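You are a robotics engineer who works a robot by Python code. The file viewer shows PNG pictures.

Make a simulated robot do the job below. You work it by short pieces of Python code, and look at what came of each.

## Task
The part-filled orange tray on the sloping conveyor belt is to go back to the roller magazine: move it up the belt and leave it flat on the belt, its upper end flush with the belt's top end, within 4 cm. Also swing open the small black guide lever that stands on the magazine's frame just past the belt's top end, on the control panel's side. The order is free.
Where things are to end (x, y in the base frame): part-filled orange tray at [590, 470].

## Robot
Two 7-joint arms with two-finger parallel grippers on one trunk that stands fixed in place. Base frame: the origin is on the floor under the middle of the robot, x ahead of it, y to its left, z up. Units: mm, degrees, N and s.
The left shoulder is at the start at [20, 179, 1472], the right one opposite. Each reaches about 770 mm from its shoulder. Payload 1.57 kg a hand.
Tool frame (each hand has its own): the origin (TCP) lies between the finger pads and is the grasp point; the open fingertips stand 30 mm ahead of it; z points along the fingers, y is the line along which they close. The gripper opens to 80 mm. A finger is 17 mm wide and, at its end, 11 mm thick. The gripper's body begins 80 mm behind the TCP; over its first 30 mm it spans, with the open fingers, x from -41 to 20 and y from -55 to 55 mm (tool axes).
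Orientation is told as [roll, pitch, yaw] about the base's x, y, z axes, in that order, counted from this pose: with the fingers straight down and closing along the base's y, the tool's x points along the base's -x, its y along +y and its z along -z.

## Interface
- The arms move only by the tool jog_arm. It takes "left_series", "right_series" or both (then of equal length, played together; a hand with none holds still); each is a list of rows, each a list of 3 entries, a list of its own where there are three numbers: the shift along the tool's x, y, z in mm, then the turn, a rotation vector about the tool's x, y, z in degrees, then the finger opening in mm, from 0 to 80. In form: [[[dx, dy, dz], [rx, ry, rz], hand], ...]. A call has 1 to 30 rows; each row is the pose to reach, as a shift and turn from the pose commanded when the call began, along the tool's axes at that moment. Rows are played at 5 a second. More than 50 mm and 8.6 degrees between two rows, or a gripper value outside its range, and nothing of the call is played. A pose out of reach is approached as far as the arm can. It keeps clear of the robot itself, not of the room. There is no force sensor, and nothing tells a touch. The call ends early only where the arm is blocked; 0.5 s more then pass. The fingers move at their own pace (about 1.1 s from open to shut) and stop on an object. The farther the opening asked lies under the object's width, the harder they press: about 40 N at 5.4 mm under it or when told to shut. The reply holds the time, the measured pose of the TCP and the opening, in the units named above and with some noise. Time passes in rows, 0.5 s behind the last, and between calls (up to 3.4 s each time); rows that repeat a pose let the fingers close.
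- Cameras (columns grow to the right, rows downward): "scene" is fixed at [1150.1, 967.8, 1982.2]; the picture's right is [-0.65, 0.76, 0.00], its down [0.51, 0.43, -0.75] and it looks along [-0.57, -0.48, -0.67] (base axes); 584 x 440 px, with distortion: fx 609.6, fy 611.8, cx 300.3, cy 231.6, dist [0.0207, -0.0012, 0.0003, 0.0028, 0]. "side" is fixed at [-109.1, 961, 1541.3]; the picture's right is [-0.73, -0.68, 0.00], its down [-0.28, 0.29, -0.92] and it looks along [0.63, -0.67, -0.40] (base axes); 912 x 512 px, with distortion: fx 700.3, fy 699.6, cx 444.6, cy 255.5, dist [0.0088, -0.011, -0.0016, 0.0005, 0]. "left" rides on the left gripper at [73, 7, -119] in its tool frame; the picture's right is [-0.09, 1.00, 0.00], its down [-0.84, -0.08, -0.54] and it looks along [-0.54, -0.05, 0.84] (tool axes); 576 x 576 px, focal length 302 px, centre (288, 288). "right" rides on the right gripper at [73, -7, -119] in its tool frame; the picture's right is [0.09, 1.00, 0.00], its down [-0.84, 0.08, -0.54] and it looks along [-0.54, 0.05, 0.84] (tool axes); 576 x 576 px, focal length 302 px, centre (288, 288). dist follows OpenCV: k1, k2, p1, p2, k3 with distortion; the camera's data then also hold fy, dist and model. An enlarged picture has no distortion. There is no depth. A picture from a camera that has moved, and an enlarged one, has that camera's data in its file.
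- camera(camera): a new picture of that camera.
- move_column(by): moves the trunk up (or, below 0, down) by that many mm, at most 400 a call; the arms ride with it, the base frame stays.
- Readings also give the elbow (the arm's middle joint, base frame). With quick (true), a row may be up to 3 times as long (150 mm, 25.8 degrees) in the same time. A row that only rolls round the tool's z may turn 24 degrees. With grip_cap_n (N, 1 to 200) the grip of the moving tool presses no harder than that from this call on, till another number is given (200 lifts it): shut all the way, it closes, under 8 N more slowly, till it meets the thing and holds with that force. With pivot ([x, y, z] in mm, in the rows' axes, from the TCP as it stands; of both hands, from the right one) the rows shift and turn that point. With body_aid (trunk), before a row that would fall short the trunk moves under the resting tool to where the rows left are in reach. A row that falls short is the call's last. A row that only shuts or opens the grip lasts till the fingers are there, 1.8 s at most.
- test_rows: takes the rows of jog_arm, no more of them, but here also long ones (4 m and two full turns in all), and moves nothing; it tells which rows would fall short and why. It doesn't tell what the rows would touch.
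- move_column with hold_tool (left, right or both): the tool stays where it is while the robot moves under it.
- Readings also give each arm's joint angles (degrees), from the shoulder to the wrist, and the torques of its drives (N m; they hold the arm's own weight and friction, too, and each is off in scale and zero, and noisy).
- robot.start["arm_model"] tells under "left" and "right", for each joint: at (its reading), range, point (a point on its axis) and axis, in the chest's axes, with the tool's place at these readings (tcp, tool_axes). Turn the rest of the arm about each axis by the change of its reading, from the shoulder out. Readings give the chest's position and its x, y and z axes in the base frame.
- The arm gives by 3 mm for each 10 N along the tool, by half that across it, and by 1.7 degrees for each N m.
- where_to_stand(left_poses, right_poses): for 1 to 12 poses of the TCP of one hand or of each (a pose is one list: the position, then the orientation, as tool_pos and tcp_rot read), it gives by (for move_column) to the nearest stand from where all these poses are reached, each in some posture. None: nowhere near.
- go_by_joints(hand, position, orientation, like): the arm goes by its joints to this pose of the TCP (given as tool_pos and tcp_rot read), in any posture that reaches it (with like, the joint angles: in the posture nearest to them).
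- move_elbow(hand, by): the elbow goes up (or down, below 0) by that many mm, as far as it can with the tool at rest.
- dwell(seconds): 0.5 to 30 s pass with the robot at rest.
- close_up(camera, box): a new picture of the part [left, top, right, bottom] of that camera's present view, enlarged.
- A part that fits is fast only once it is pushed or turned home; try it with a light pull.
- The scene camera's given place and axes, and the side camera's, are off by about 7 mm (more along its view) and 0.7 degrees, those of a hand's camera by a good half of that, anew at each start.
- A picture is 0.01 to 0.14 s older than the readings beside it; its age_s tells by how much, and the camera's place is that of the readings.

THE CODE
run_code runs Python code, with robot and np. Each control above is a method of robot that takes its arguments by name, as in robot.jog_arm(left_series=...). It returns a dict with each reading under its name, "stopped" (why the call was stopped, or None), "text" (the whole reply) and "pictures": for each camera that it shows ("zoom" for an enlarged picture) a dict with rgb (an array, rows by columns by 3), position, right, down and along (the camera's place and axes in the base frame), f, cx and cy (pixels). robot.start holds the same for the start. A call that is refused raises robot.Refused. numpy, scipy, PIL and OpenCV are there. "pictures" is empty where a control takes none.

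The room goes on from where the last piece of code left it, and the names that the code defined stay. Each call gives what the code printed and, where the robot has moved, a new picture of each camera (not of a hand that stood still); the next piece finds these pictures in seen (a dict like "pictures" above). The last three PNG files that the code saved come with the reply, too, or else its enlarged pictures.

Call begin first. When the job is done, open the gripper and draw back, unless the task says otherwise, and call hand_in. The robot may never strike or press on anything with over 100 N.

Request:
begin()

```text
The code runs in /workdir/runs/start0.
time: 0.0
left_tool_pos: [389.5, 383.3, 1354.6]
left_tcp_rot: [0.1, 0.0, 0.1]
left_finger_gap: 79.7
left_joint angles: [-30.8, 120.5, 25.1, 91.8, 115.9, -80.6, 14.2]
left_joint torques: [9.18, 8.17, 4.46, -2.41, 0.14, -0.07, 0.02]
left_elbow: [124.3, 425.3, 1595.4]
right_tool_pos: [397.1, 48.1, 1346.2]
right_tcp_rot: [0.0, -0.1, 0.0]
right_finger_gap: 79.8
right_joint angles: [104.2, 10.4, -92.0, 85.7, -76.1, 91.6, -104.8]
right_joint torques: [10.69, 0.69, 7.14, -1.08, 0.1, 0.06, -0.05]
right_elbow: [302.3, -204.4, 1540.0]
trunk travel left (down, up): [-525.0, 45.0]
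chest position: [0.6, -0.1, 1471.2]
chest axes: [[1.0, 0.0, 0.0], [0.0, 1.0, 0.0], [0.0, 0.0, 1.0]]
at 0 s; pictures: scene, right, left, side
```

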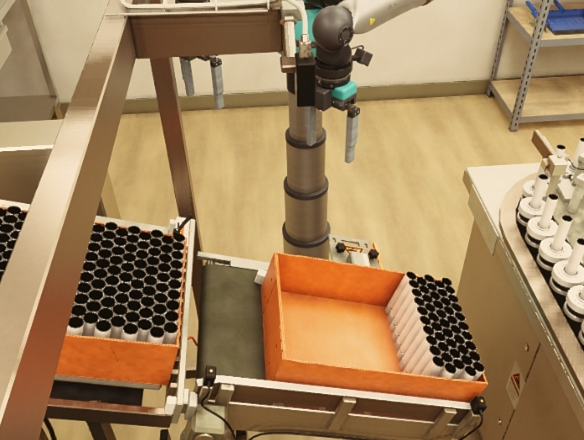

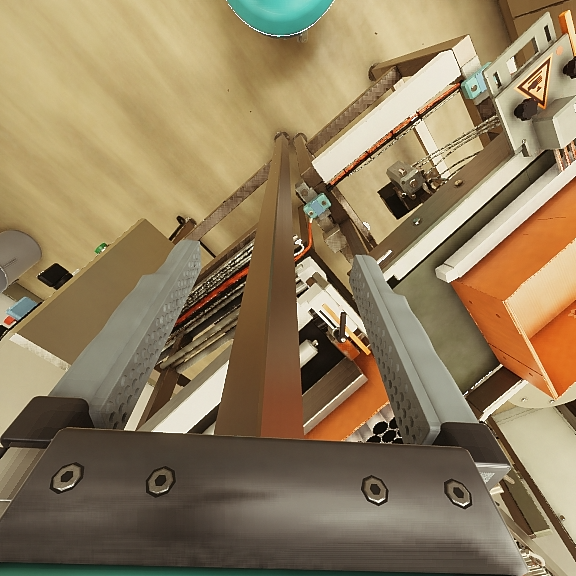

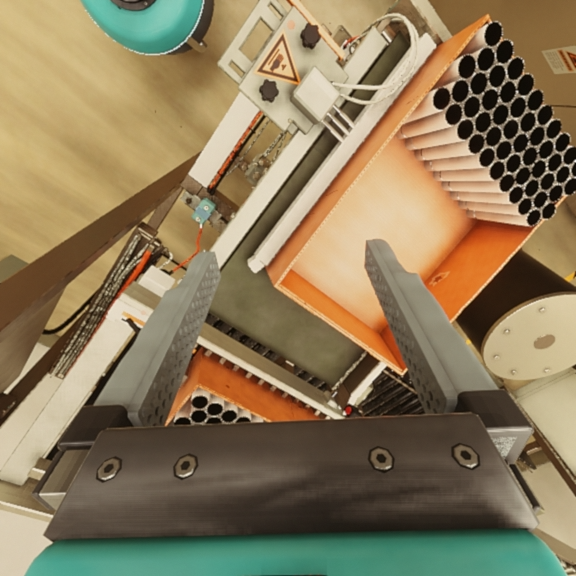

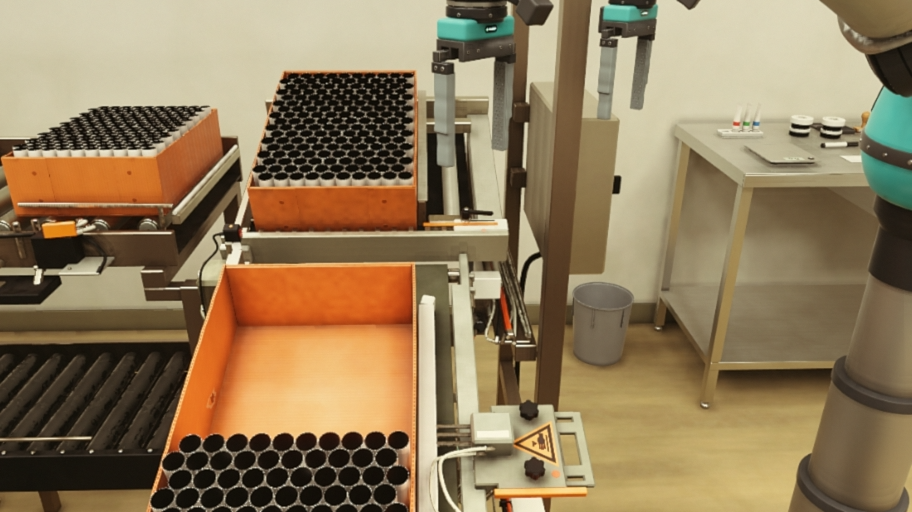

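```python
import json
from PIL import Image
s=robot.start
print(s.keys())
for k,v in s['pictures'].items():
    print(k,{a:b for a,b in v.items() if a!='rgb'})
print(json.dumps(s['arm_model'],default=str))
r=robot.close_up(camera='side',box=[380,170,560,320])
Image.fromarray(r['pictures']['zoom']['rgb']).save('z1.png'); print({a:b for a,b in r['pictures']['zoom'].items() if a!='rgb'})
r=robot.close_up(camera='scene',box=[140,190,300,330])
Image.fromarray(r['pictures']['zoom']['rgb']).save('z2.png')
r=robot.close_up(camera='right',box=[270,250,420,400])
Image.fromarray(r['pictures']['zoom']['rgb']).save('z3.png')
```

```text
dict_keys(['stopped', 'text', 'time', 'left_tool_pos', 'left_tcp_rot', 'left_finger_gap', 'left_joint angles', 'left_joint torques', 'left_elbow', 'right_tool_pos', 'right_tcp_rot', 'right_finger_gap', 'right_joint angles', 'right_joint torques', 'right_elbow', 'trunk travel left (down, up)', 'chest position', 'chest axes', 'pictures', 'arm_model'])
scene {'position': array([1150.1,  967.8, 1982.2]), 'right': array([-0.6467,  0.7627,  0.    ]), 'down': array([ 0.5084,  0.4311, -0.7454]), 'along': array([-0.5685, -0.4821, -0.6666]), 'f': 609.6, 'cx': 300.3, 'cy': 231.6, 'fy': 611.8, 'dist': array([ 0.0207, -0.0012,  0.0003,  0.0028,  0.    ]), 'model': 'radial', 'age_s': 0.065}
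right {'position': array([ 325.4,   42.4, 1467.1]), 'right': array([-0.0923,  0.9957,  0.0013]), 'down': array([0.8362, 0.0768, 0.543 ]), 'along': array([ 0.5406,  0.0512, -0.8398]), 'f': 301.9, 'cx': 288.0, 'cy': 288.0, 'age_s': 0.031}
left {'position': array([ 314. ,  391. , 1472.9]), 'right': array([ 0.0904,  0.996 , -0.    ]), 'down': array([ 0.8369, -0.0759,  0.5421]), 'along': array([ 0.5399, -0.049 , -0.8403]), 'f': 301.9, 'cx': 288.0, 'cy': 288.0, 'age_s': 0.042}
side {'position': array([-109.1,  961. , 1541.3]), 'right': array([-0.7299, -0.6836,  0.    ]), 'down': array([-0.2759,  0.2945, -0.915 ]), 'along': array([ 0.6254, -0.6678, -0.4036]), 'f': 700.3, 'cx': 444.6, 'cy': 255.5, 'fy': 699.6, 'dist': array([ 0.0088, -0.011 , -0.0016,  0.0005,  0.    ]), 'model': 'radial', 'age_s': 0.124}
{"left": {"at": [-30.76, 120.51, 25.07, 91.82, 115.92, -80.59, 14.22], "range": [[-66.0, 170.0], [-23.0, 147.0], [-147.0, 147.0], [2.0, 144.0], [-164.0, 164.0], [-115.0, 115.0], [-172.0, 172.0]], "point": [[20.0, 113.2, 0.0], [20.0, 179.2, 0.0], [42.7, 254.5, 38.1], [122.9, 424.0, 122.8], [213.4, 427.4, 120.9], [388.2, 383.1, 91.1], [388.2, 383.1, 36.1]], "axis": [[0.0, -1.0, 0.0], [0.8593, 0.0, -0.5115], [-0.2597, -0.8616, -0.4362], [-0.0351, 0.4599, -0.8873], [-0.9563, 0.2423, 0.1635], [-0.2456, -0.9694, 0.0], [-0.0001, 0.0, 1.0]], "slides": [false, false, false, false, false, false, false], "tcp": [388.2, 383.1, -118.9], "tool_axes": [[-1.0, 0.0, -0.0001], [0.0, 1.0, 0.0], [0.0001, 0.0, -1.0]]}, "right": {"at": [104.19, 10.37, -92.04, 85.65, -76.12, 91.59, -104.78], "range": [[-66.0, 170.0], [-23.0, 147.0], [-147.0, 147.0], [2.0, 144.0], [-164.0, 164.0], [-115.0, 115.0], [-172.0, 172.0]], "point": [[20.0, -113.2, 0.0], [20.0, -179.2, 0.0], [103.3, -194.9, 21.1], [302.9, -203.8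, 70.5], [351.3, -127.9, 79.7], [397.9, 48.8, 84.8], [397.9, 48.8, 29.8]], "axis": [[0.0, -1.0, 0.0], [0.2452, 0.0, -0.9695], [0.9536, -0.18, 0.2412], [-0.2388, 0.035, 0.9704], [0.2549, 0.9666, 0.0279], [-0.9669, 0.255, 0.0], [0.0, 0.0001, -1.0]], "slides": [false, false, false, false, false, false, false], "tcp": [397.9, 48.8, -125.2], "tool_axes": [[-1.0, 0.0, 0.0], [0.0, 1.0, 0.0001], [0.0, 0.0001, -1.0]]}}
{'position': array([-109.1,  961. , 1541.3]), 'right': array([-0.7299, -0.6836,  0.    ]), 'down': array([-0.2759,  0.2945, -0.915 ]), 'along': array([ 0.6254, -0.6678, -0.4036]), 'f': 2397.1, 'cx': 369.0, 'cy': 292.5, 'age_s': 0.124}
at 0 s; pictures: z1.png, z2.png, z3.png
```

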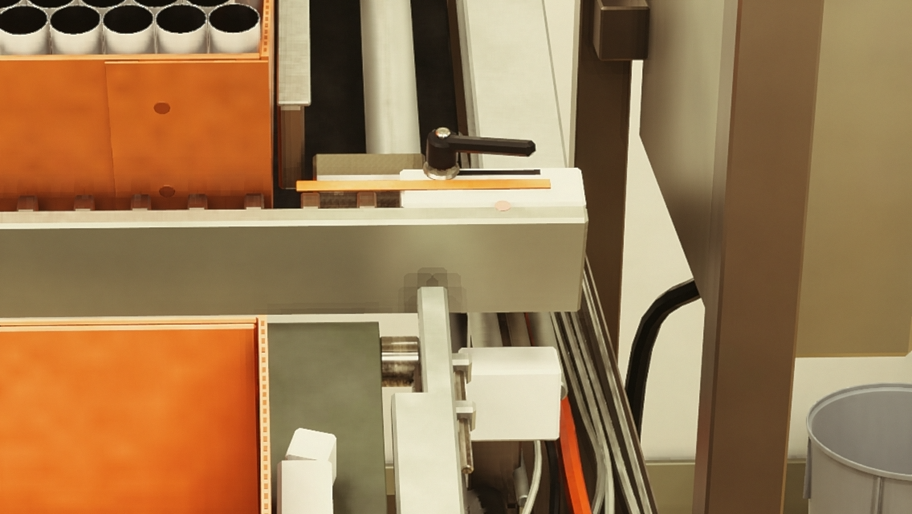

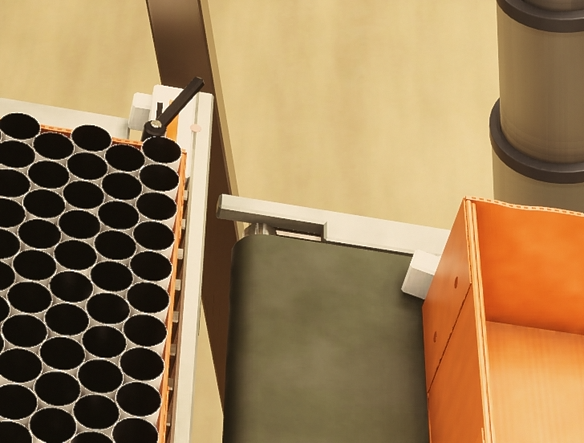

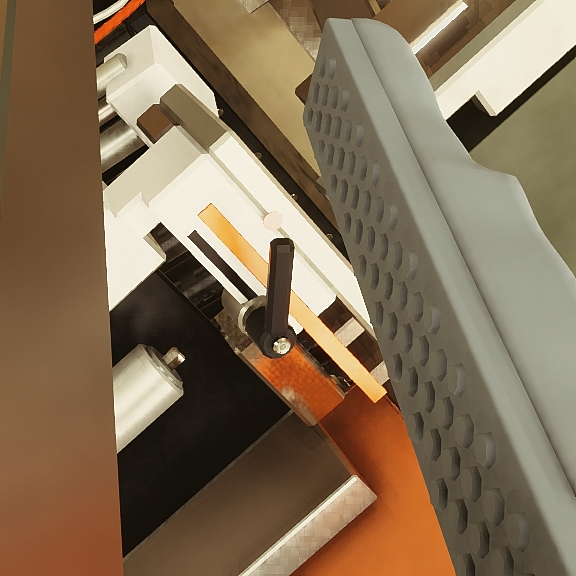

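```python
import cv2, numpy as np
from scipy.spatial.transform import Rotation as Rot
from PIL import Image, ImageDraw
np.set_printoptions(precision=1,suppress=True)
def ray(c,u,v):
    f=c['f']; fy=c.get('fy',f)
    if 'dist' in c and c['dist'] is not None:
        K=np.array([[f,0,c['cx']],[0,fy,c['cy']],[0,0,1.]])
        p=cv2.undistortPoints(np.array([[[u,v]]],float),K,np.array(c['dist'],float))[0,0]
    else: p=[(u-c['cx'])/f,(v-c['cy'])/fy]
    d=p[0]*np.array(c['right'])+p[1]*np.array(c['down'])+np.array(c['along'])
    return np.array(c['position'],float),d/np.linalg.norm(d)
def proj(c,P):
    P=np.array(P,float)-c['position']
    x,y,z=P@c['right'],P@c['down'],P@c['along']
    x/=z;y/=z
    if 'dist' in c:
        k1,k2,p1,p2,k3=c['dist']; r2=x*x+y*y; k=1+k1*r2+k2*r2*r2+k3*r2**3
        x,y=x*k+2*p1*x*y+p2*(r2+2*x*x), y*k+p1*(r2+2*y*y)+2*p2*x*y
    return np.array([c['cx']+c['f']*x,c['cy']+c.get('fy',c['f'])*y])
def tri(*obs):
    A=np.zeros((3,3));b=np.zeros(3);rs=[]
    for c,u,v in obs:
        o,d=ray(c,u,v);M=np.eye(3)-np.outer(d,d);A+=M;b+=M@o;rs.append((o,M))
    P=np.linalg.solve(A,b)
    return P,np.array([np.linalg.norm(M@(P-o)) for o,M in rs])
def onz(c,u,v,z):
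    o,d=ray(c,u,v);return o+d*(z-o[2])/d[2]
def zoom(cam,box,name=None):
    z=robot.close_up(camera=cam,box=box)['pictures']['zoom']
    if name: Image.fromarray(z['rgb']).save(name)
    return z
S0=s['pictures']
zs=zoom('side',[380,170,560,320]); zc=zoom('scene',[140,190,300,330]); zr=zoom('right',[270,250,420,400])
print('hub',tri((zs,442,132),(zc,156,124),(zr,282,346)))
print('tip',tri((zs,533,146),(zc,199,81),(zr,282,240)))
za=zoom('scene',[240,220,510,420],'a.png')
zb=zoom('left',[180,200,440,460],'b.png')
zd=zoom('side',[130,220,480,420],'c.png')
```

```text
hub (array([ 600.8,  154.1, 1149.3]), array([ 2. , 11.4, 10.3]))
tip (array([ 553.5,  144.2, 1150.3]), array([ 3.1, 11. ,  9.2]))
at 0 s; pictures: a.png, b.png, c.png
```

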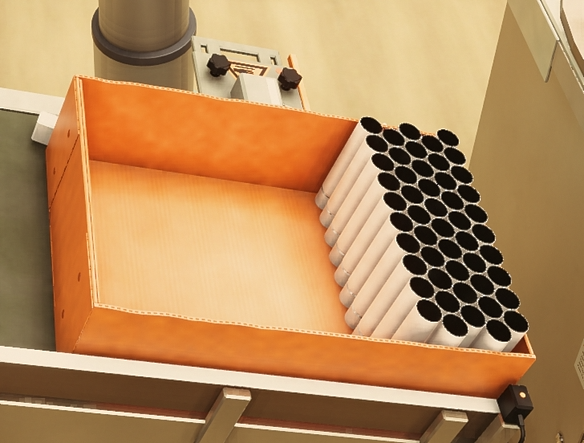

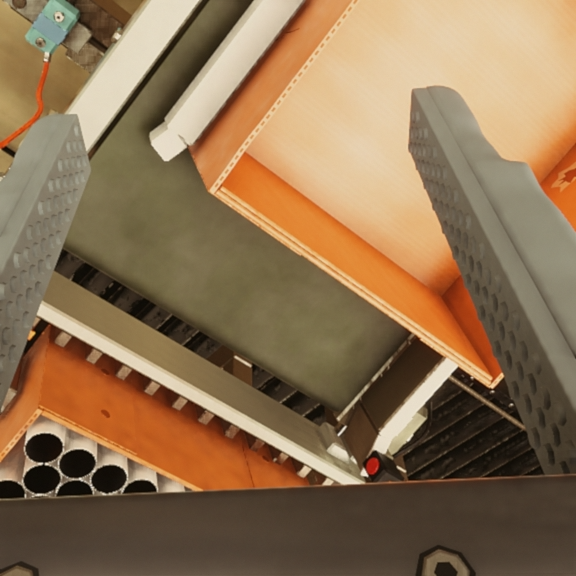

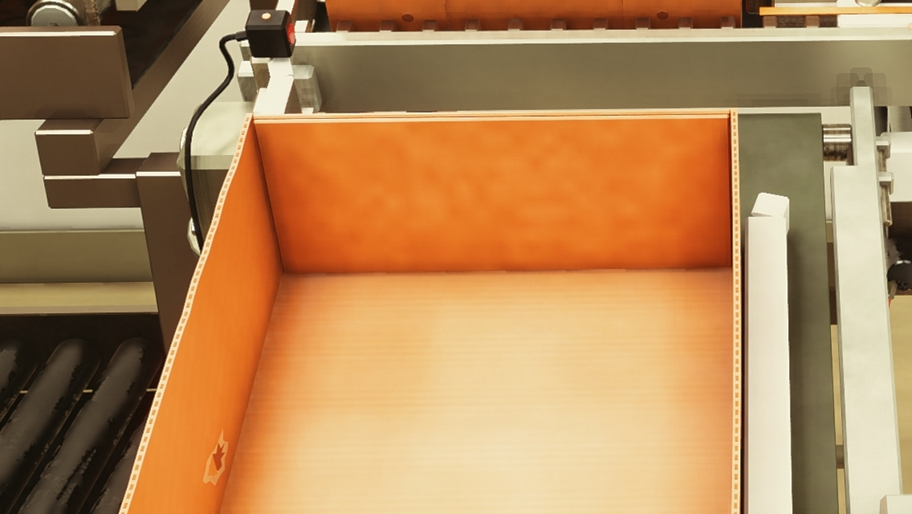

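```python
A=tri((za,76,77),(zb,213,192),(zd,734,111));print('A',A)
B=tri((za,94,306),(zb,493,387),(zd,250,116));print('B',B)
print('A in bottom',tri((za,90,160),(zb,246,153),(zd,730,268)))
print('B in bottom',tri((zb,442,293),(zd,283,273)))
print('A outer bottom',tri((za,47,148),(zb,190,147)))
ze=zoom('left',[380,0,576,240],'a.png')
zf=zoom('right',[370,150,576,430],'b.png')
zg=zoom('scene',[160,300,320,440],'c.png')
```

```text
A (array([ 516.7,  359.3, 1146.1]), array([5.6, 3.9, 3.3]))
B (array([ 697.7,  539.5, 1146.4]), array([6.9, 4.2, 3.8]))
A in bottom (array([ 525.8,  374.9, 1058.5]), array([12.1, 17.1, 17.1]))
B in bottom (array([ 701.1,  526.7, 1046.5]), array([0.3, 0.3]))
A outer bottom (array([ 538.4,  338.6, 1051.7]), array([4., 4.]))
at 0 s; pictures: a.png, b.png, c.png
```

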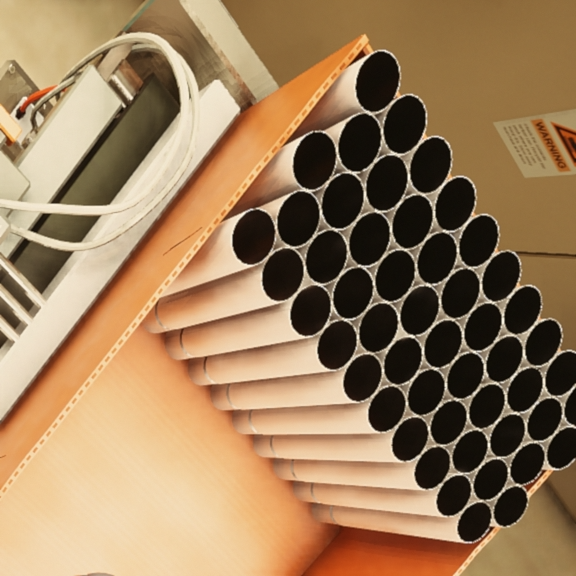

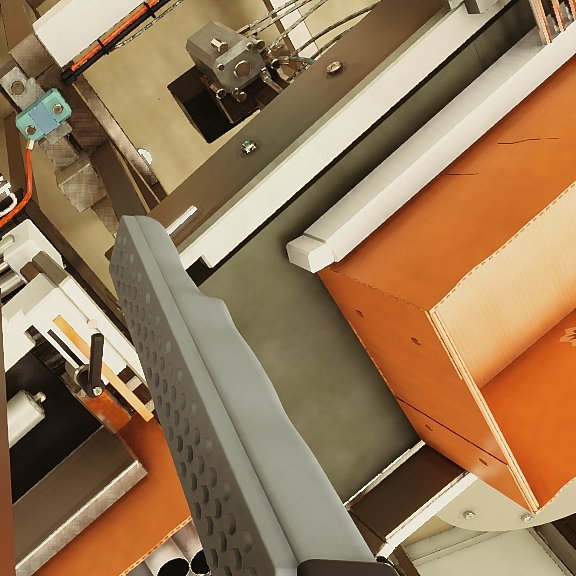

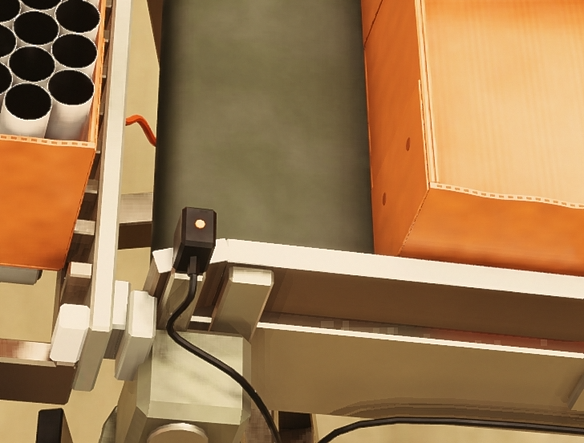

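```python
A=tri((za,76,77),(zb,213,192),(zd,734,111),(zf,430,311));print('A',A)
B=tri((za,94,306),(zb,493,387),(zd,250,116),(zf,535,512));print('B',B)
print('A LR',tri((zb,213,192),(zf,430,311)),'B LR',tri((zb,493,387),(zf,535,512)))
print('A outer bottom',tri((za,47,148),(zb,190,147),(zf,318,272)))
e1=np.array([1,1,0])/2**.5; e2=np.array([1,-1,0])/2**.5
def uv(P): P=np.array(P,float);return np.array([P@e1,P@e2,P[2]])
def xy(u,v,z): return u*e1+v*e2+np.array([0,0,z])
def onplane(c,u,v,n,P0):
    o,d=ray(c,u,v);return o+d*((np.array(P0)-o)@n)/(d@n)
print(uv(A[0]),uv(B[0]))
C=onplane(ze,365,36,e1,A[0]);D=onplane(za,535,357,e1,B[0]);print('C',C,uv(C),'D',D,uv(D))
for nm,p in [('C',C),('D',D)]: print(nm,[proj(S0[k],p) for k in S0])
print('target',uv([590,470,0]))
# belt's end: near corner
print('belt end near', uv(tri((zs,379,323),(zc,238,240))[0]),tri((zs,379,323),(zc,238,240))[1])
print('belt end far', tri((zb,338,417),(zf,350,503))) 
```

```text
A (array([ 521.4,  355.5, 1142.9]), array([10.1,  1.5,  3.9,  9.7]))
B (array([ 703.6,  536.5, 1144.3]), array([11.7,  1.7,  3.9, 11.3]))
A LR (array([ 530.9,  355.6, 1134.3]), array([2.5, 2.5])) B LR (array([ 723. ,  544.6, 1132.2]), array([2.4, 2.4]))
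A outer bottom (array([ 545.5,  335.2, 1051.2]), array([10.9,  4. , 13.5]))
[ 620.   117.3 1142.9] [ 876.9  118.2 1144.3]
C [ 262.4  614.5 1035.5] [ 620.  -249.  1035.5] D [ 432.5  807.7 1029.2] [ 876.9 -265.3 1029.2]
C [array([442.9, 279.6]), array([773.1,  82.8]), array([488.1,  15. ]), array([408.7, 525.8])]
D [array([487.5, 383.4]), array([776.1, 229.9]), array([596.6, 162.6]), array([130.7, 551. ])]
target [749.5  84.9   0. ]
belt end near [ 567.6  260.8 1072.4] [5. 5.]
belt end far (array([ 785.7,  432.4, 1091.8]), array([4.9, 4.9]))
at 0 s; pictures: none, as the robot has not moved
```

```python
sc,sd,cl,cr=S0['scene'],S0['side'],S0['left'],S0['right']
def line2(c,u,v):
    o,d=ray(c,u,v);return o,d
def xy_int(*obs):
    A=np.zeros((2,2));b=np.zeros(2)
    for c,u,v in obs:
        o,d=ray(c,u,v);d=d[:2]/np.linalg.norm(d[:2]);M=np.eye(2)-np.outer(d,d);A+=M;b+=M@o[:2]
    return np.linalg.solve(A,b)
p=xy_int((sc,172,120),(sd,568,100),(cr,268,400));print(p,uv([*p,0]))
p=xy_int((sc,172,120),(sd,568,100));print(p,uv([*p,0]))
print('foot',onz(cr,283,135,0))
o,d=ray(sc,160,57);t=np.linalg.norm(p-o[:2])/np.linalg.norm(d[:2]);print('top',o+t*d,uv(o+t*d))
H=(o+t*d)[2]
for px in [(135,57),(283,50),(283,15),(130,20),(305,100),(45,420),(0,330)]:
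    print(px,uv(onz(sc,*px,H)),uv(onz(sc,*px,H+60)))
z1=zoom('scene',[100,0,400,180],'a.png')
z2=zoom('side',[420,0,720,300],'b.png')
```

```text
[484.6  48.3] [376.8 308.5   0. ]
[484.6  53.4] [380.4 304.9   0. ]
foot [481.1  36.9   0. ]
top [ 487.3   51.4 1449.1] [ 380.9  308.3 1449.1]
(135, 57) [ 377.1  356.2 1449.1] [ 503.2  330.6 1509.1]
(283, 50) [ 370.5   70.5 1449.1] [ 497.3   77.1 1509.1]
(283, 15) [ 202.    60.4 1449.1] [ 347.8   68.1 1509.1]
(130, 20) [ 201.5  387.3 1449.1] [ 347.4  358.2 1509.1]
(305, 100) [ 565.8   44.3 1449.1] [ 670.7   53.8 1509.1]
(45, 420) [1156.2  350.7 1449.1] [1194.6  325.7 1509.1]
(0, 330) [1038.6  426.  1449.1] [1090.3  392.5 1509.1]
at 0 s; pictures: a.png, b.png
```

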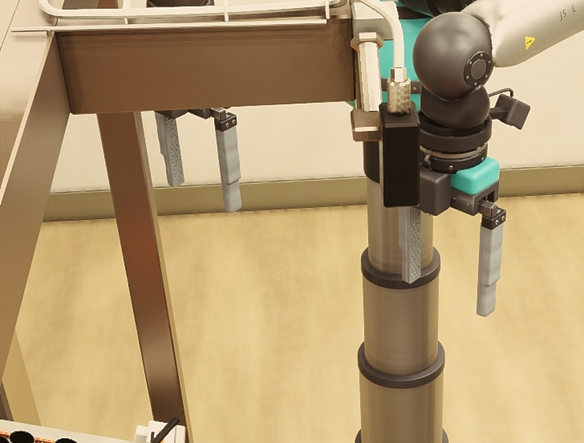

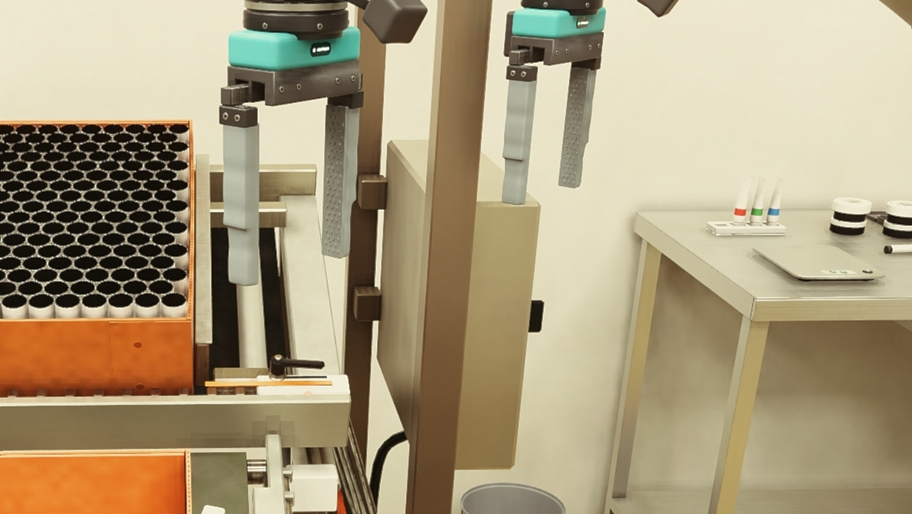

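```python
for v0 in (287,300):
  for px in [(135,57),(90,240),(45,420),(127,18),(20,380)]:
    print(v0,px,uv(onplane(sc,*px,e2,xy(0,v0,0))))
for H in (1550,1600,1650):
  print(H,[uv(onz(sc,*px,H)) for px in [(135,57),(283,50),(305,105)]])
print(robot.camera(camera='side')['text'])
```

```text
287 (135, 57) [ 718.1  287.  1611.3]
287 (90, 240) [1072.8  287.  1604.9]
287 (45, 420) [1254.2  287.  1602.1]
287 (127, 18) [ 721.   287.  1665.4]
287 (20, 380) [1258.4  287.  1655.5]
300 (135, 57) [ 654.   300.  1580.8]
300 (90, 240) [1037.8  300.  1573.9]
300 (45, 420) [1234.2  300.  1570.9]
300 (127, 18) [ 657.1  300.  1639.4]
300 (20, 380) [1238.7  300.  1628.6]
1550 [array([ 589.2,  313.1, 1550. ]), array([ 583.9,   81.6, 1550. ]), array([ 755.7,   61.5, 1550. ])]
1600 [array([ 694.3,  291.8, 1600. ]), array([ 689.6,   87. , 1600. ]), array([ 841.5,   69.3, 1600. ])]
1650 [array([ 799.4,  270.5, 1650. ]), array([ 795.3,   92.5, 1650. ]), array([ 927.4,   77.1, 1650. ])]
taken
at 0 s; pictures: none, as the robot has not moved
```

```python
R0=np.diag([-1.,1,-1])
def rpy2R(r): return Rot.from_euler('xyz',r,degrees=True).as_matrix()@R0
def R2rpy(R): return Rot.from_matrix(R@R0.T).as_euler('xyz',degrees=True)
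def Rax(ax,deg): ax=np.array(ax,float);return Rot.from_rotvec(ax/np.linalg.norm(ax)*np.radians(deg)).as_matrix()
last=dict(s)
def upd(r):
    for k in r:
        if k not in('pictures',): last[k]=r[k]
    return r
def pose(h): return np.array(last[h+'_tool_pos'],float),rpy2R(last[h+'_tcp_rot'])
def show(h):
    p,R=pose(h);print(h,'pos',p,'uv',uv(p),'rpy',last[h+'_tcp_rot'],'gap',last[h+'_finger_gap'],'\n  q',last[h+'_joint angles'],'tau',last[h+'_joint torques'],'elbow',last[h+'_elbow'],'chest',last['chest position'],'stopped',last.get('stopped'))
def mkrows(h,wps,gap,step=30,astep=6,start=None):
    p0,Rr=start if start else pose(h); rows=[];pc,Rc=p0,Rr
    for w in wps:
        p,R=np.array(w[0],float),w[1]; g=w[2] if len(w)>2 else gap
        rv=Rot.from_matrix(Rc.T@R).as_rotvec()
        n=max(1,int(np.ceil(max(np.linalg.norm(p-pc)/step,np.degrees(np.linalg.norm(rv))/astep))))
        for i in range(1,n+1):
            pi=pc+(p-pc)*i/n;Ri=Rc@Rot.from_rotvec(rv*i/n).as_matrix()
            rows.append([(Rr.T@(pi-p0)).round(2).tolist(),np.degrees(Rot.from_matrix(Rr.T@Ri).as_rotvec()).round(3).tolist(),float(g)])
        pc,Rc=p,R
    return rows
def go(h,wps,gap,step=30,astep=6,**kw):
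    rows=mkrows(h,wps,gap,step,astep)
    assert len(rows)<=30,len(rows)
    r=upd(robot.jog_arm(**{h+'_series':rows},**kw));show(h);return r
def test(h,wps,gap=80):
    rows=mkrows(h,wps,gap,1000,170)
    print(robot.test_rows(**{h+'_series':rows})['text'])
sl=np.radians(16.5)
ez=np.array([0,0,1.]); eup=e2*np.cos(sl)+ez*np.sin(sl); en=-e2*np.sin(sl)+ez*np.cos(sl)
def Rtray(tilt,flip):
    t=np.radians(tilt); z=-en*np.cos(t)+e1*np.sin(t); y=eup if flip else -eup
    return np.column_stack([np.cross(y,z),y,z])
print('panel',tri((z2,540,205),(cr,143,218)))
for u in (690,720,750):
  for tilt in (30,45,55):
    for flip in (0,1):
      P=xy(u,118,1143)-en*10; R=Rtray(tilt,flip)
      r=robot.where_to_stand(left_poses=[[*P,*R2rpy(R)],[*(P+eup*135),*R2rpy(R)],[*(P+eup*135-R[:,2]*60),*R2rpy(R)]])
      print(u,tilt,flip,r['text'][:150])
```

```text
panel (array([ 417.6,  -31.2, 1289.3]), array([21.6, 21.6]))
690 30 0 by: None
690 30 1 by: None
690 45 0 by: -100.0
690 45 1 by: -100.0
690 55 0 by: -100.0
690 55 1 by: -100.0
720 30 0 by: None
720 30 1 by: None
720 45 0 by: None
720 45 1 by: None
720 55 0 by: -200.0
720 55 1 by: -200.0
750 30 0 by: None
750 30 1 by: None
750 45 0 by: None
750 45 1 by: None
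750 55 0 by: None
750 55 1 by: None
at 0 s; pictures: scene, side
```

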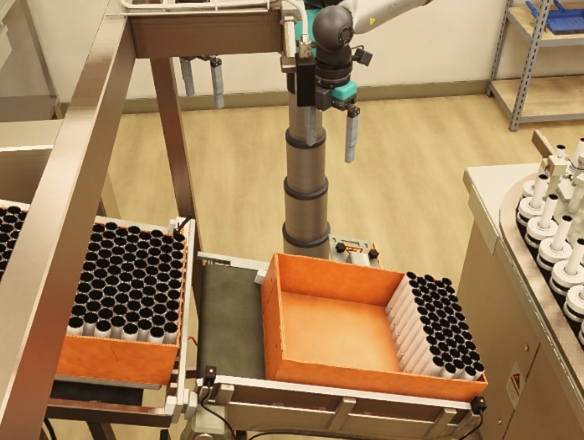

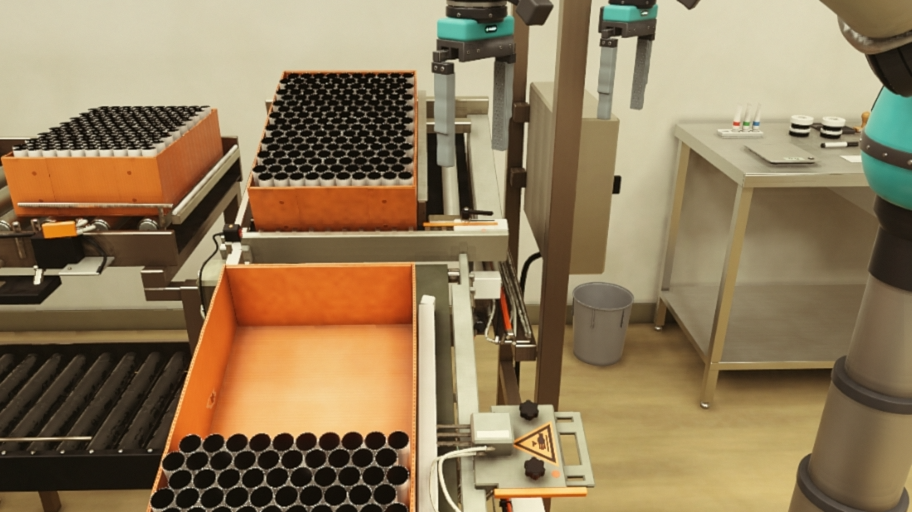

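```python
p,R=pose('right')
w=[([310,30,1350],R),([280,-130,1350],R)]
test('right',w)
r=go('right',w,80,step=35)
```

```text
every row is in reach
right pos [ 282.  -130.5 1350.9] uv [ 107.1  291.7 1350.9] rpy [0.2, -0.1, 0.0] gap 79.8 
  q [106.2, 51.7, -87.2, 131.8, -72.2, 94.5, -98.9] tau [6.74, -1.69, 5.73, -1.27, 0.07, 0.13, 0.02] elbow [213.9, -389.9, 1527.2] chest [0.6, -0.2, 1471.6] stopped None
at 2 s; pictures: scene, right, side
```

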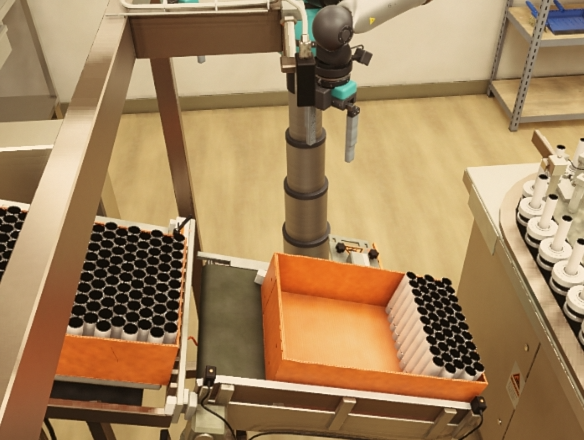

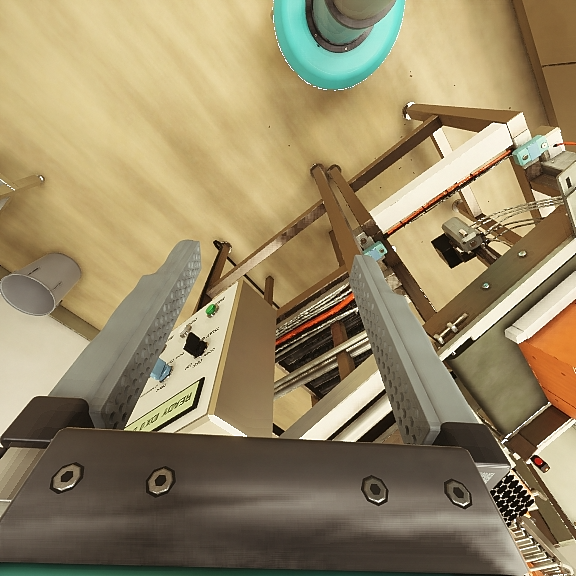

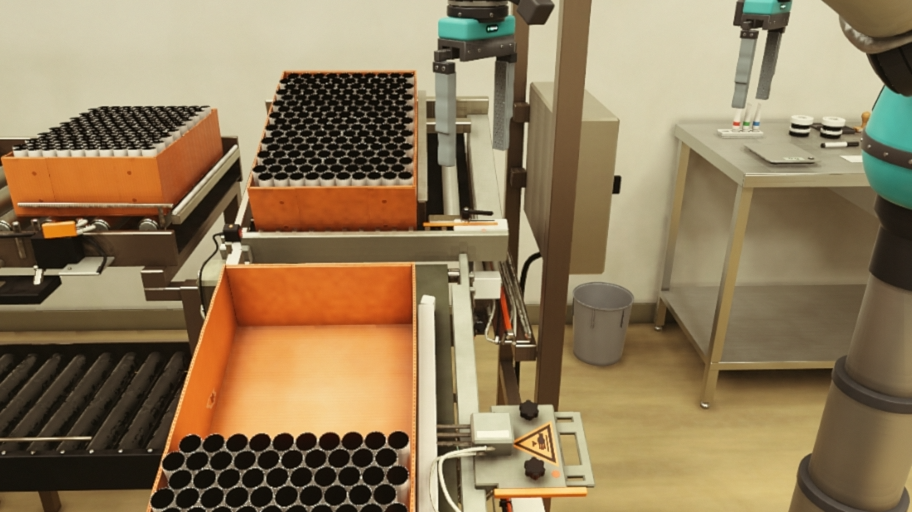

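```python
r=upd(robot.move_column(by=-100));show('left');show('right')
Rv=rpy2R([0,0,45]); Rv=Rax(e2,15)@Rv
print(Rv[:,2],R2rpy(Rv))
w=[(xy(590,110,1255),Rv)]
test('left',w)
```

```text
left pos [ 388.2  384.3 1254.6] uv [ 546.2    2.8 1254.6] rpy [0.1, -0.1, 0.1] gap 79.7 
  q [-30.6, 120.6, 24.9, 91.9, 116.0, -80.4, 14.2] tau [8.45, 7.94, 4.12, -2.28, 0.07, 0.0, 0.08] elbow [124.4, 422.8, 1496.4] chest [0.3, 0.8, 1372.3] stopped None
right pos [ 282.7 -128.  1250.8] uv [ 109.4  290.4 1250.8] rpy [-0.1, 0.0, 0.0] gap 79.8 
  q [107.7, 51.5, -89.0, 131.8, -71.9, 93.6, -99.0] tau [6.51, -1.22, 5.5, -1.23, 0.01, -0.04, 0.0] elbow [214.1, -387.0, 1433.5] chest [0.3, 0.8, 1372.3] stopped None
[ 0.2  0.2 -1. ] [ -0. -15.  45.]
every row is in reach
at 4 s; pictures: scene, right, left, side
```

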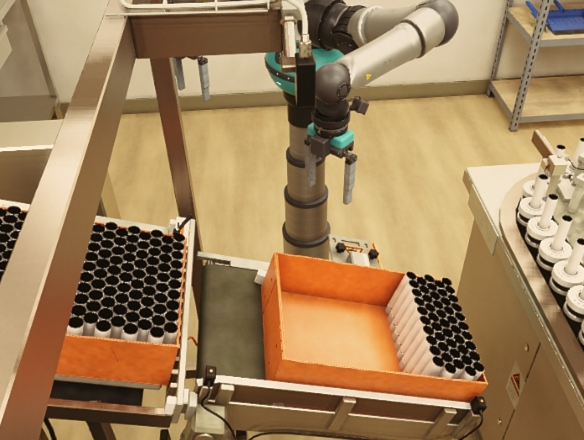

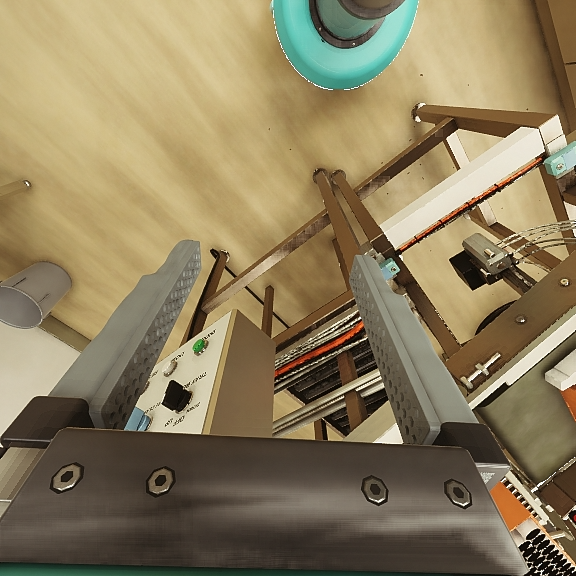

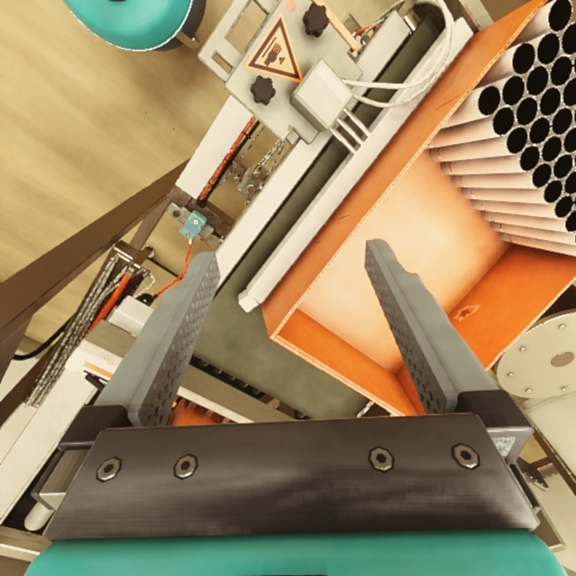

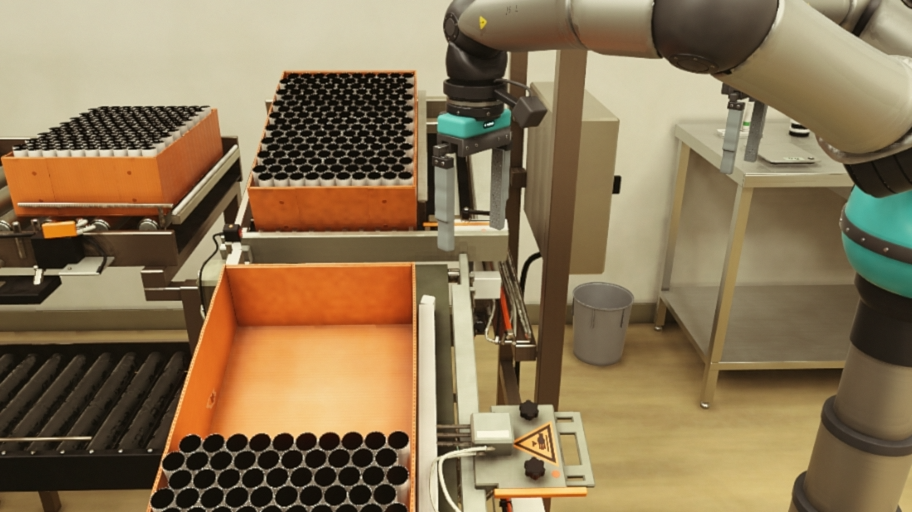

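```python
V=[seen['left']]
p,R=pose('left')
R1=rpy2R([0,0,-135])
w=[(p,R1)]
test('left',w)
r=go('left',w,80,astep=8)
Rv=Rax(e2,35)@R1
w=[(xy(640,130,1250),Rv)]
test('left',w)
r=go('left',w,80)
```

```text
every row is in reach
left pos [ 389.7  383.5 1252.9] uv [ 546.7    4.4 1252.9] rpy [-0.1, 0.0, -135.1] gap 79.7 
  q [-37.6, 115.5, 37.3, 91.8, 109.8, -86.6, -118.4] tau [9.47, 7.45, 5.02, -1.74, 0.08, -0.08, 0.05] elbow [126.2, 433.0, 1472.3] chest [0.3, 0.9, 1372.2] stopped None
every row is in reach
left pos [ 542.4  360.5 1250.9] uv [ 638.4  128.6 1250.9] rpy [-0.1, 34.9, -135.1] gap 79.7 
  q [-51.4, 138.1, 37.5, 85.0, 84.6, -62.9, -95.6] tau [12.79, 4.04, 4.21, -2.96, -0.27, 0.09, -0.06] elbow [209.7, 358.8, 1496.2] chest [1.0, -1.5, 1373.2] stopped None
at 9 s; pictures: scene, left, side
```

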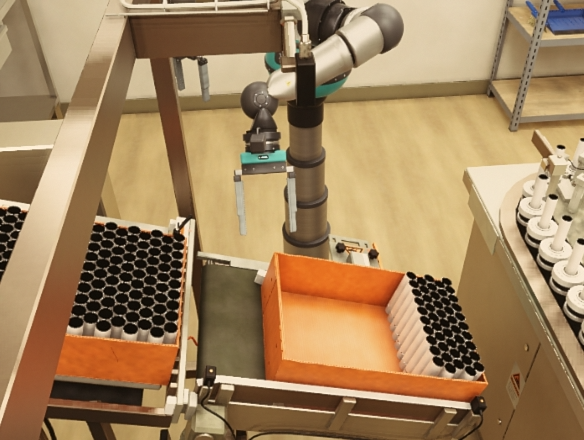

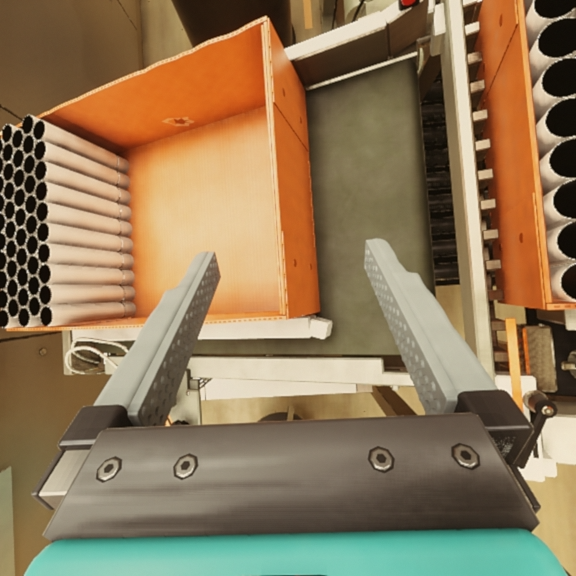

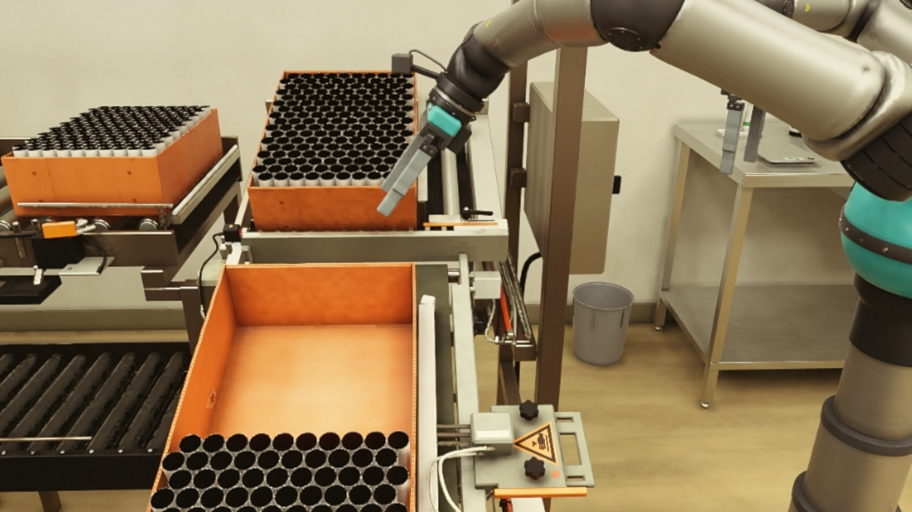

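```python
V.append(seen['left'])
Z1=zoom('left',[230,0,510,380]); Image.fromarray(Z1['rgb']).save('a.png')
Z1b=zoom('left',[456,300,576,480],'b.png')
w=[(xy(560,215,1265),Rax(e2,35)@R1)]
test('left',w)
r=go('left',w,80)
```

```text
every row is in reach
left pos [ 549.2  243.2 1265.8] uv [ 560.3  216.4 1265.8] rpy [0.0, 34.9, -135.1] gap 79.7 
  q [-60.2, 147.2, 56.0, 85.6, 80.9, -77.6, -84.7] tau [14.36, 2.07, 3.97, -2.7, -0.33, -0.08, 0.02] elbow [249.1, 314.2, 1483.7] chest [1.0, -1.2, 1373.1] stopped None
at 10 s; pictures: scene, left, side, a.png, b.png
```

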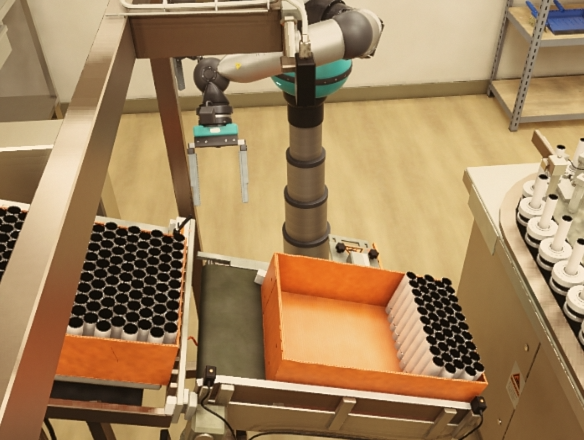

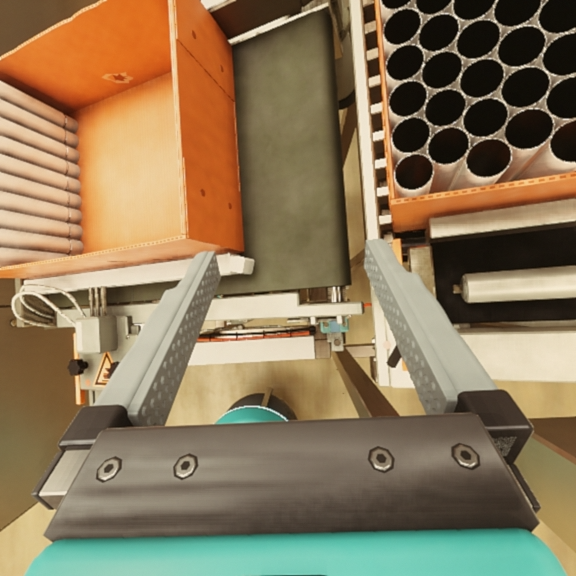

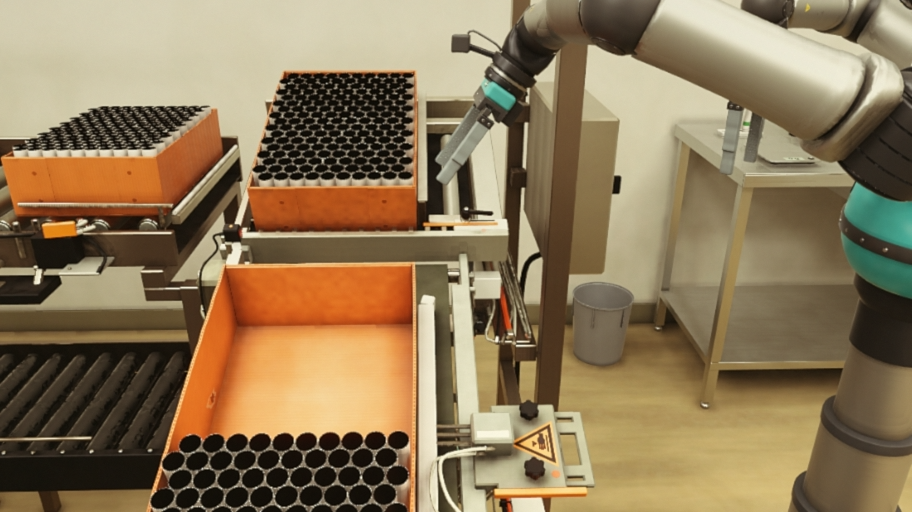

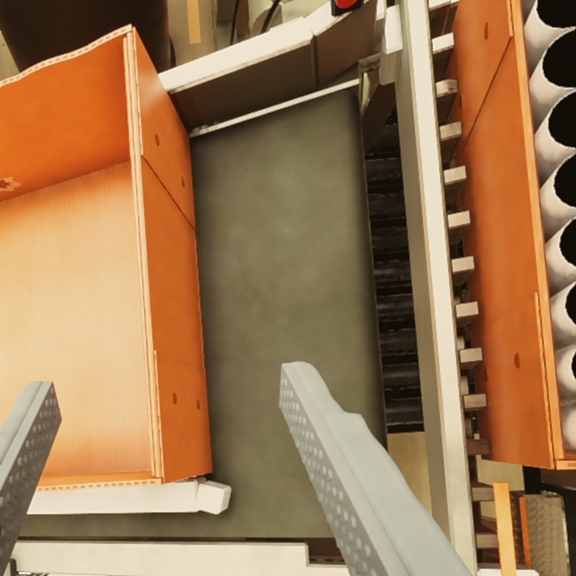

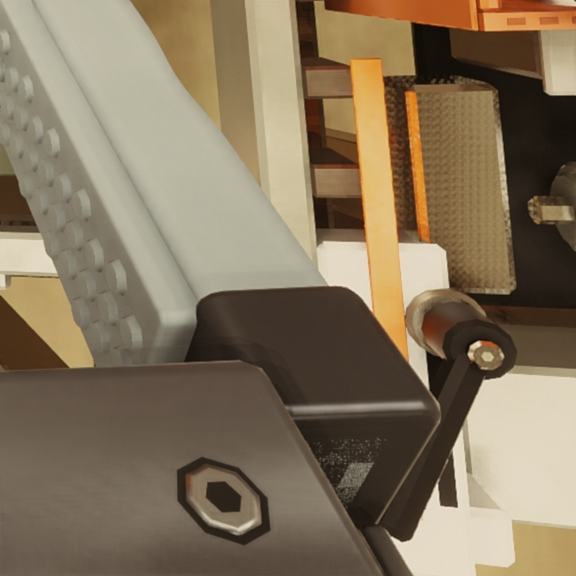

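```python
V.append(seen['left'])
Z2=zoom('left',[140,0,440,320],'a.png')
Z2b=zoom('left',[160,190,400,370],'b.png')
def T(nm,*obs):
    P,e=tri(*obs);print(nm,'uv',uv(P),'xy',P,'err',e);return P
T('A top',(zb,213,192),(V[0],271,339),(Z1,161,483),(V[2],188,237))
T('B top',(zb,493,387),(Z1,133,25))
T('A bot',(zb,190,147),(Z1,213,473),(V[2],244,251))
T('hub',(Z1b,486,356),(zr,282,346),(zs,442,132))
T('hub',(Z1b,486,356),(zs,442,132))
T('hub',(Z1b,486,356),(zr,282,346))
```

```text
A top uv [ 617.1  119.9 1143.4] xy [ 521.2  351.6 1143.4] err [5.2 1.5 3.4 3. ]
B top uv [ 885.4  122.6 1134.1] xy [ 712.7  539.3 1134.1] err [3.7 3.7]
A bot uv [ 616.2  151.8 1044.5] xy [ 543.1  328.4 1044.5] err [5.8 4.5 1.4]
hub uv [ 531.3  320.4 1149.8] xy [ 602.2  149.1 1149.8] err [5.9 6.  1.1]
hub uv [ 532.1  311.1 1153. ] xy [ 596.3  156.3 1153. ] err [0.7 0.7]
hub uv [ 530.5  320.1 1150.9] xy [ 601.5  148.8 1150.9] err [5.9 5.9]
at 10 s; pictures: a.png, b.png
```

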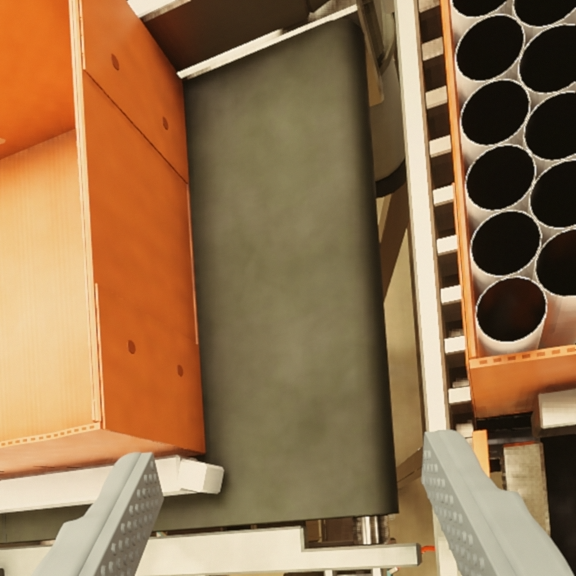

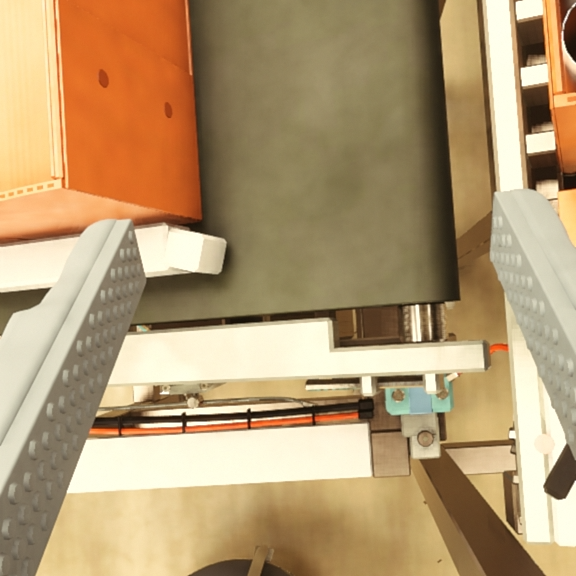

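```python
from scipy.optimize import least_squares
cams={'zb':(zb,'L'),'V0':(V[0],'L'),'Z1':(Z1,'L'),'Z1b':(Z1b,'L'),'Z2':(Z2,'L'),'Z2b':(Z2b,'L'),'za':(za,'C'),'zc':(zc,'C'),'zg':(zg,'C'),'zd':(zd,'S'),'zs':(zs,'S'),'zf':(zf,'R'),'zr':(zr,'R')}
F={'Atop':[('zb',213,192),('V0',271,339),('Z1',161,483),('Z2',101,427),('za',76,77),('zd',734,111),('zf',430,311)],
'Btop':[('zb',493,387),('Z1',133,25),('za',94,306),('zd',250,116),('zf',535,512)],
'Abot':[('Z1',213,473),('Z2',205,453)],
'h1':[('Z1',175,398),('Z2',132,346),('zf',416,341)],
'h2':[('Z1',198,404),('Z2',180,370),('zf',360,313)],
'h3':[('Z1',157,140),('Z2',115,62),('zf',483,462),('zg',408,144)],
'h4':[('Z1',184,182),('Z2',165,123),('zf',429,426),('zg',384,199)],
'hub':[('Z1b',486,356),('zr',282,346),('zs',442,132),('zc',156,124)],
'dot':[('zr',273,220),('zs',503,206),('zc',195,128),('Z2b',544,443)],
'tip':[('zs',533,146),('zc',199,81),('zr',282,240),('Z2b',555,492),('Z1b',397,533)],
'step':[('Z2b',330,319),('Z1',307,544),('zc',326,224)],
}
def corr(c,x):
    M=np.column_stack([c['right'],c['down'],c['along']]);d=dict(c)
    M2=M@Rot.from_rotvec(np.radians(x[3:6])).as_matrix()
    d['position']=np.array(c['position'])+M@x[:3];d['right'],d['down'],d['along']=M2.T
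    return d
G='LCSR'
def BA():
    global CAL,PT
    names=list(F);P0=[tri(*[(cams[k][0],u,v) for k,u,v in F[n]])[0] for n in names]
    def res(x,verb=False):
        cal={g:x[6*i:6*i+6] for i,g in enumerate(G)};out=[]
        for g in G:
            st,sr=(2.5,0.3) if g in'LR' else (5,0.5)
            out+=list(cal[g][:3]/st)+list(cal[g][3:]/sr)
        for j,n in enumerate(names):
            P=x[24+3*j:27+3*j];es=[]
            for k,u,v in F[n]:
                c=corr(cams[k][0],cal[cams[k][1]]);e=(proj(c,P)-[u,v])/c['f']*np.linalg.norm(P-c['position'])
                out+=list(e/1.2);es.append(np.linalg.norm(e))
            if verb:print(n,uv(P),np.array(es))
        return np.array(out)
    r=least_squares(res,np.r_[np.zeros(24),np.ravel(P0)],loss='soft_l1');res(r.x,True)
    CAL={g:r.x[6*i:6*i+6] for i,g in enumerate(G)};PT={n:r.x[24+3*j:27+3*j] for j,n in enumerate(names)}
    for g in G:print(g,np.round(CAL[g],2).tolist())
BA()
```

```text
Atop [ 616.7  117.2 1145.5] [0.4 3.7 1.1 0.4 0.8 1.  0.7]
Btop [ 873.6  117.8 1145.3] [1.8 2.2 0.5 0.1 0.2]
Abot [ 614.6  150.6 1054.4] [0. 0.]
h1 [ 664.4  127.5 1121.3] [0.5 0.4 0.3]
h2 [ 664.6  142.4 1073.7] [0.3 0.6 0.3]
h3 [ 824.3  127.5 1120.7] [1.3 0.7 0.9 0.7]
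h4 [ 824.7  142.3 1072.7] [2.  0.9 0.5 0.2]
hub [ 533.7  312.9 1151.8] [1.  0.8 0.4 0.4]
dot [ 506.4  292.8 1122. ] [0.6 0.3 0.7 1.4]
tip [ 494.   287.  1153.2] [0.9 0.5 0.8 1.7 0.5]
step [ 561.8  210.  1077.7] [1.6 2.2 0.8]
L [-2.41, -2.88, -2.49, -0.21, -0.14, -0.44]
C [-7.03, -1.57, 4.25, 0.09, -0.11, 0.64]
S [0.8, -1.02, 1.32, -0.06, -0.11, 0.01]
R [7.91, -3.51, 0.75, 0.23, 0.34, -0.13]
at 10 s; pictures: none, as the robot has not moved
```

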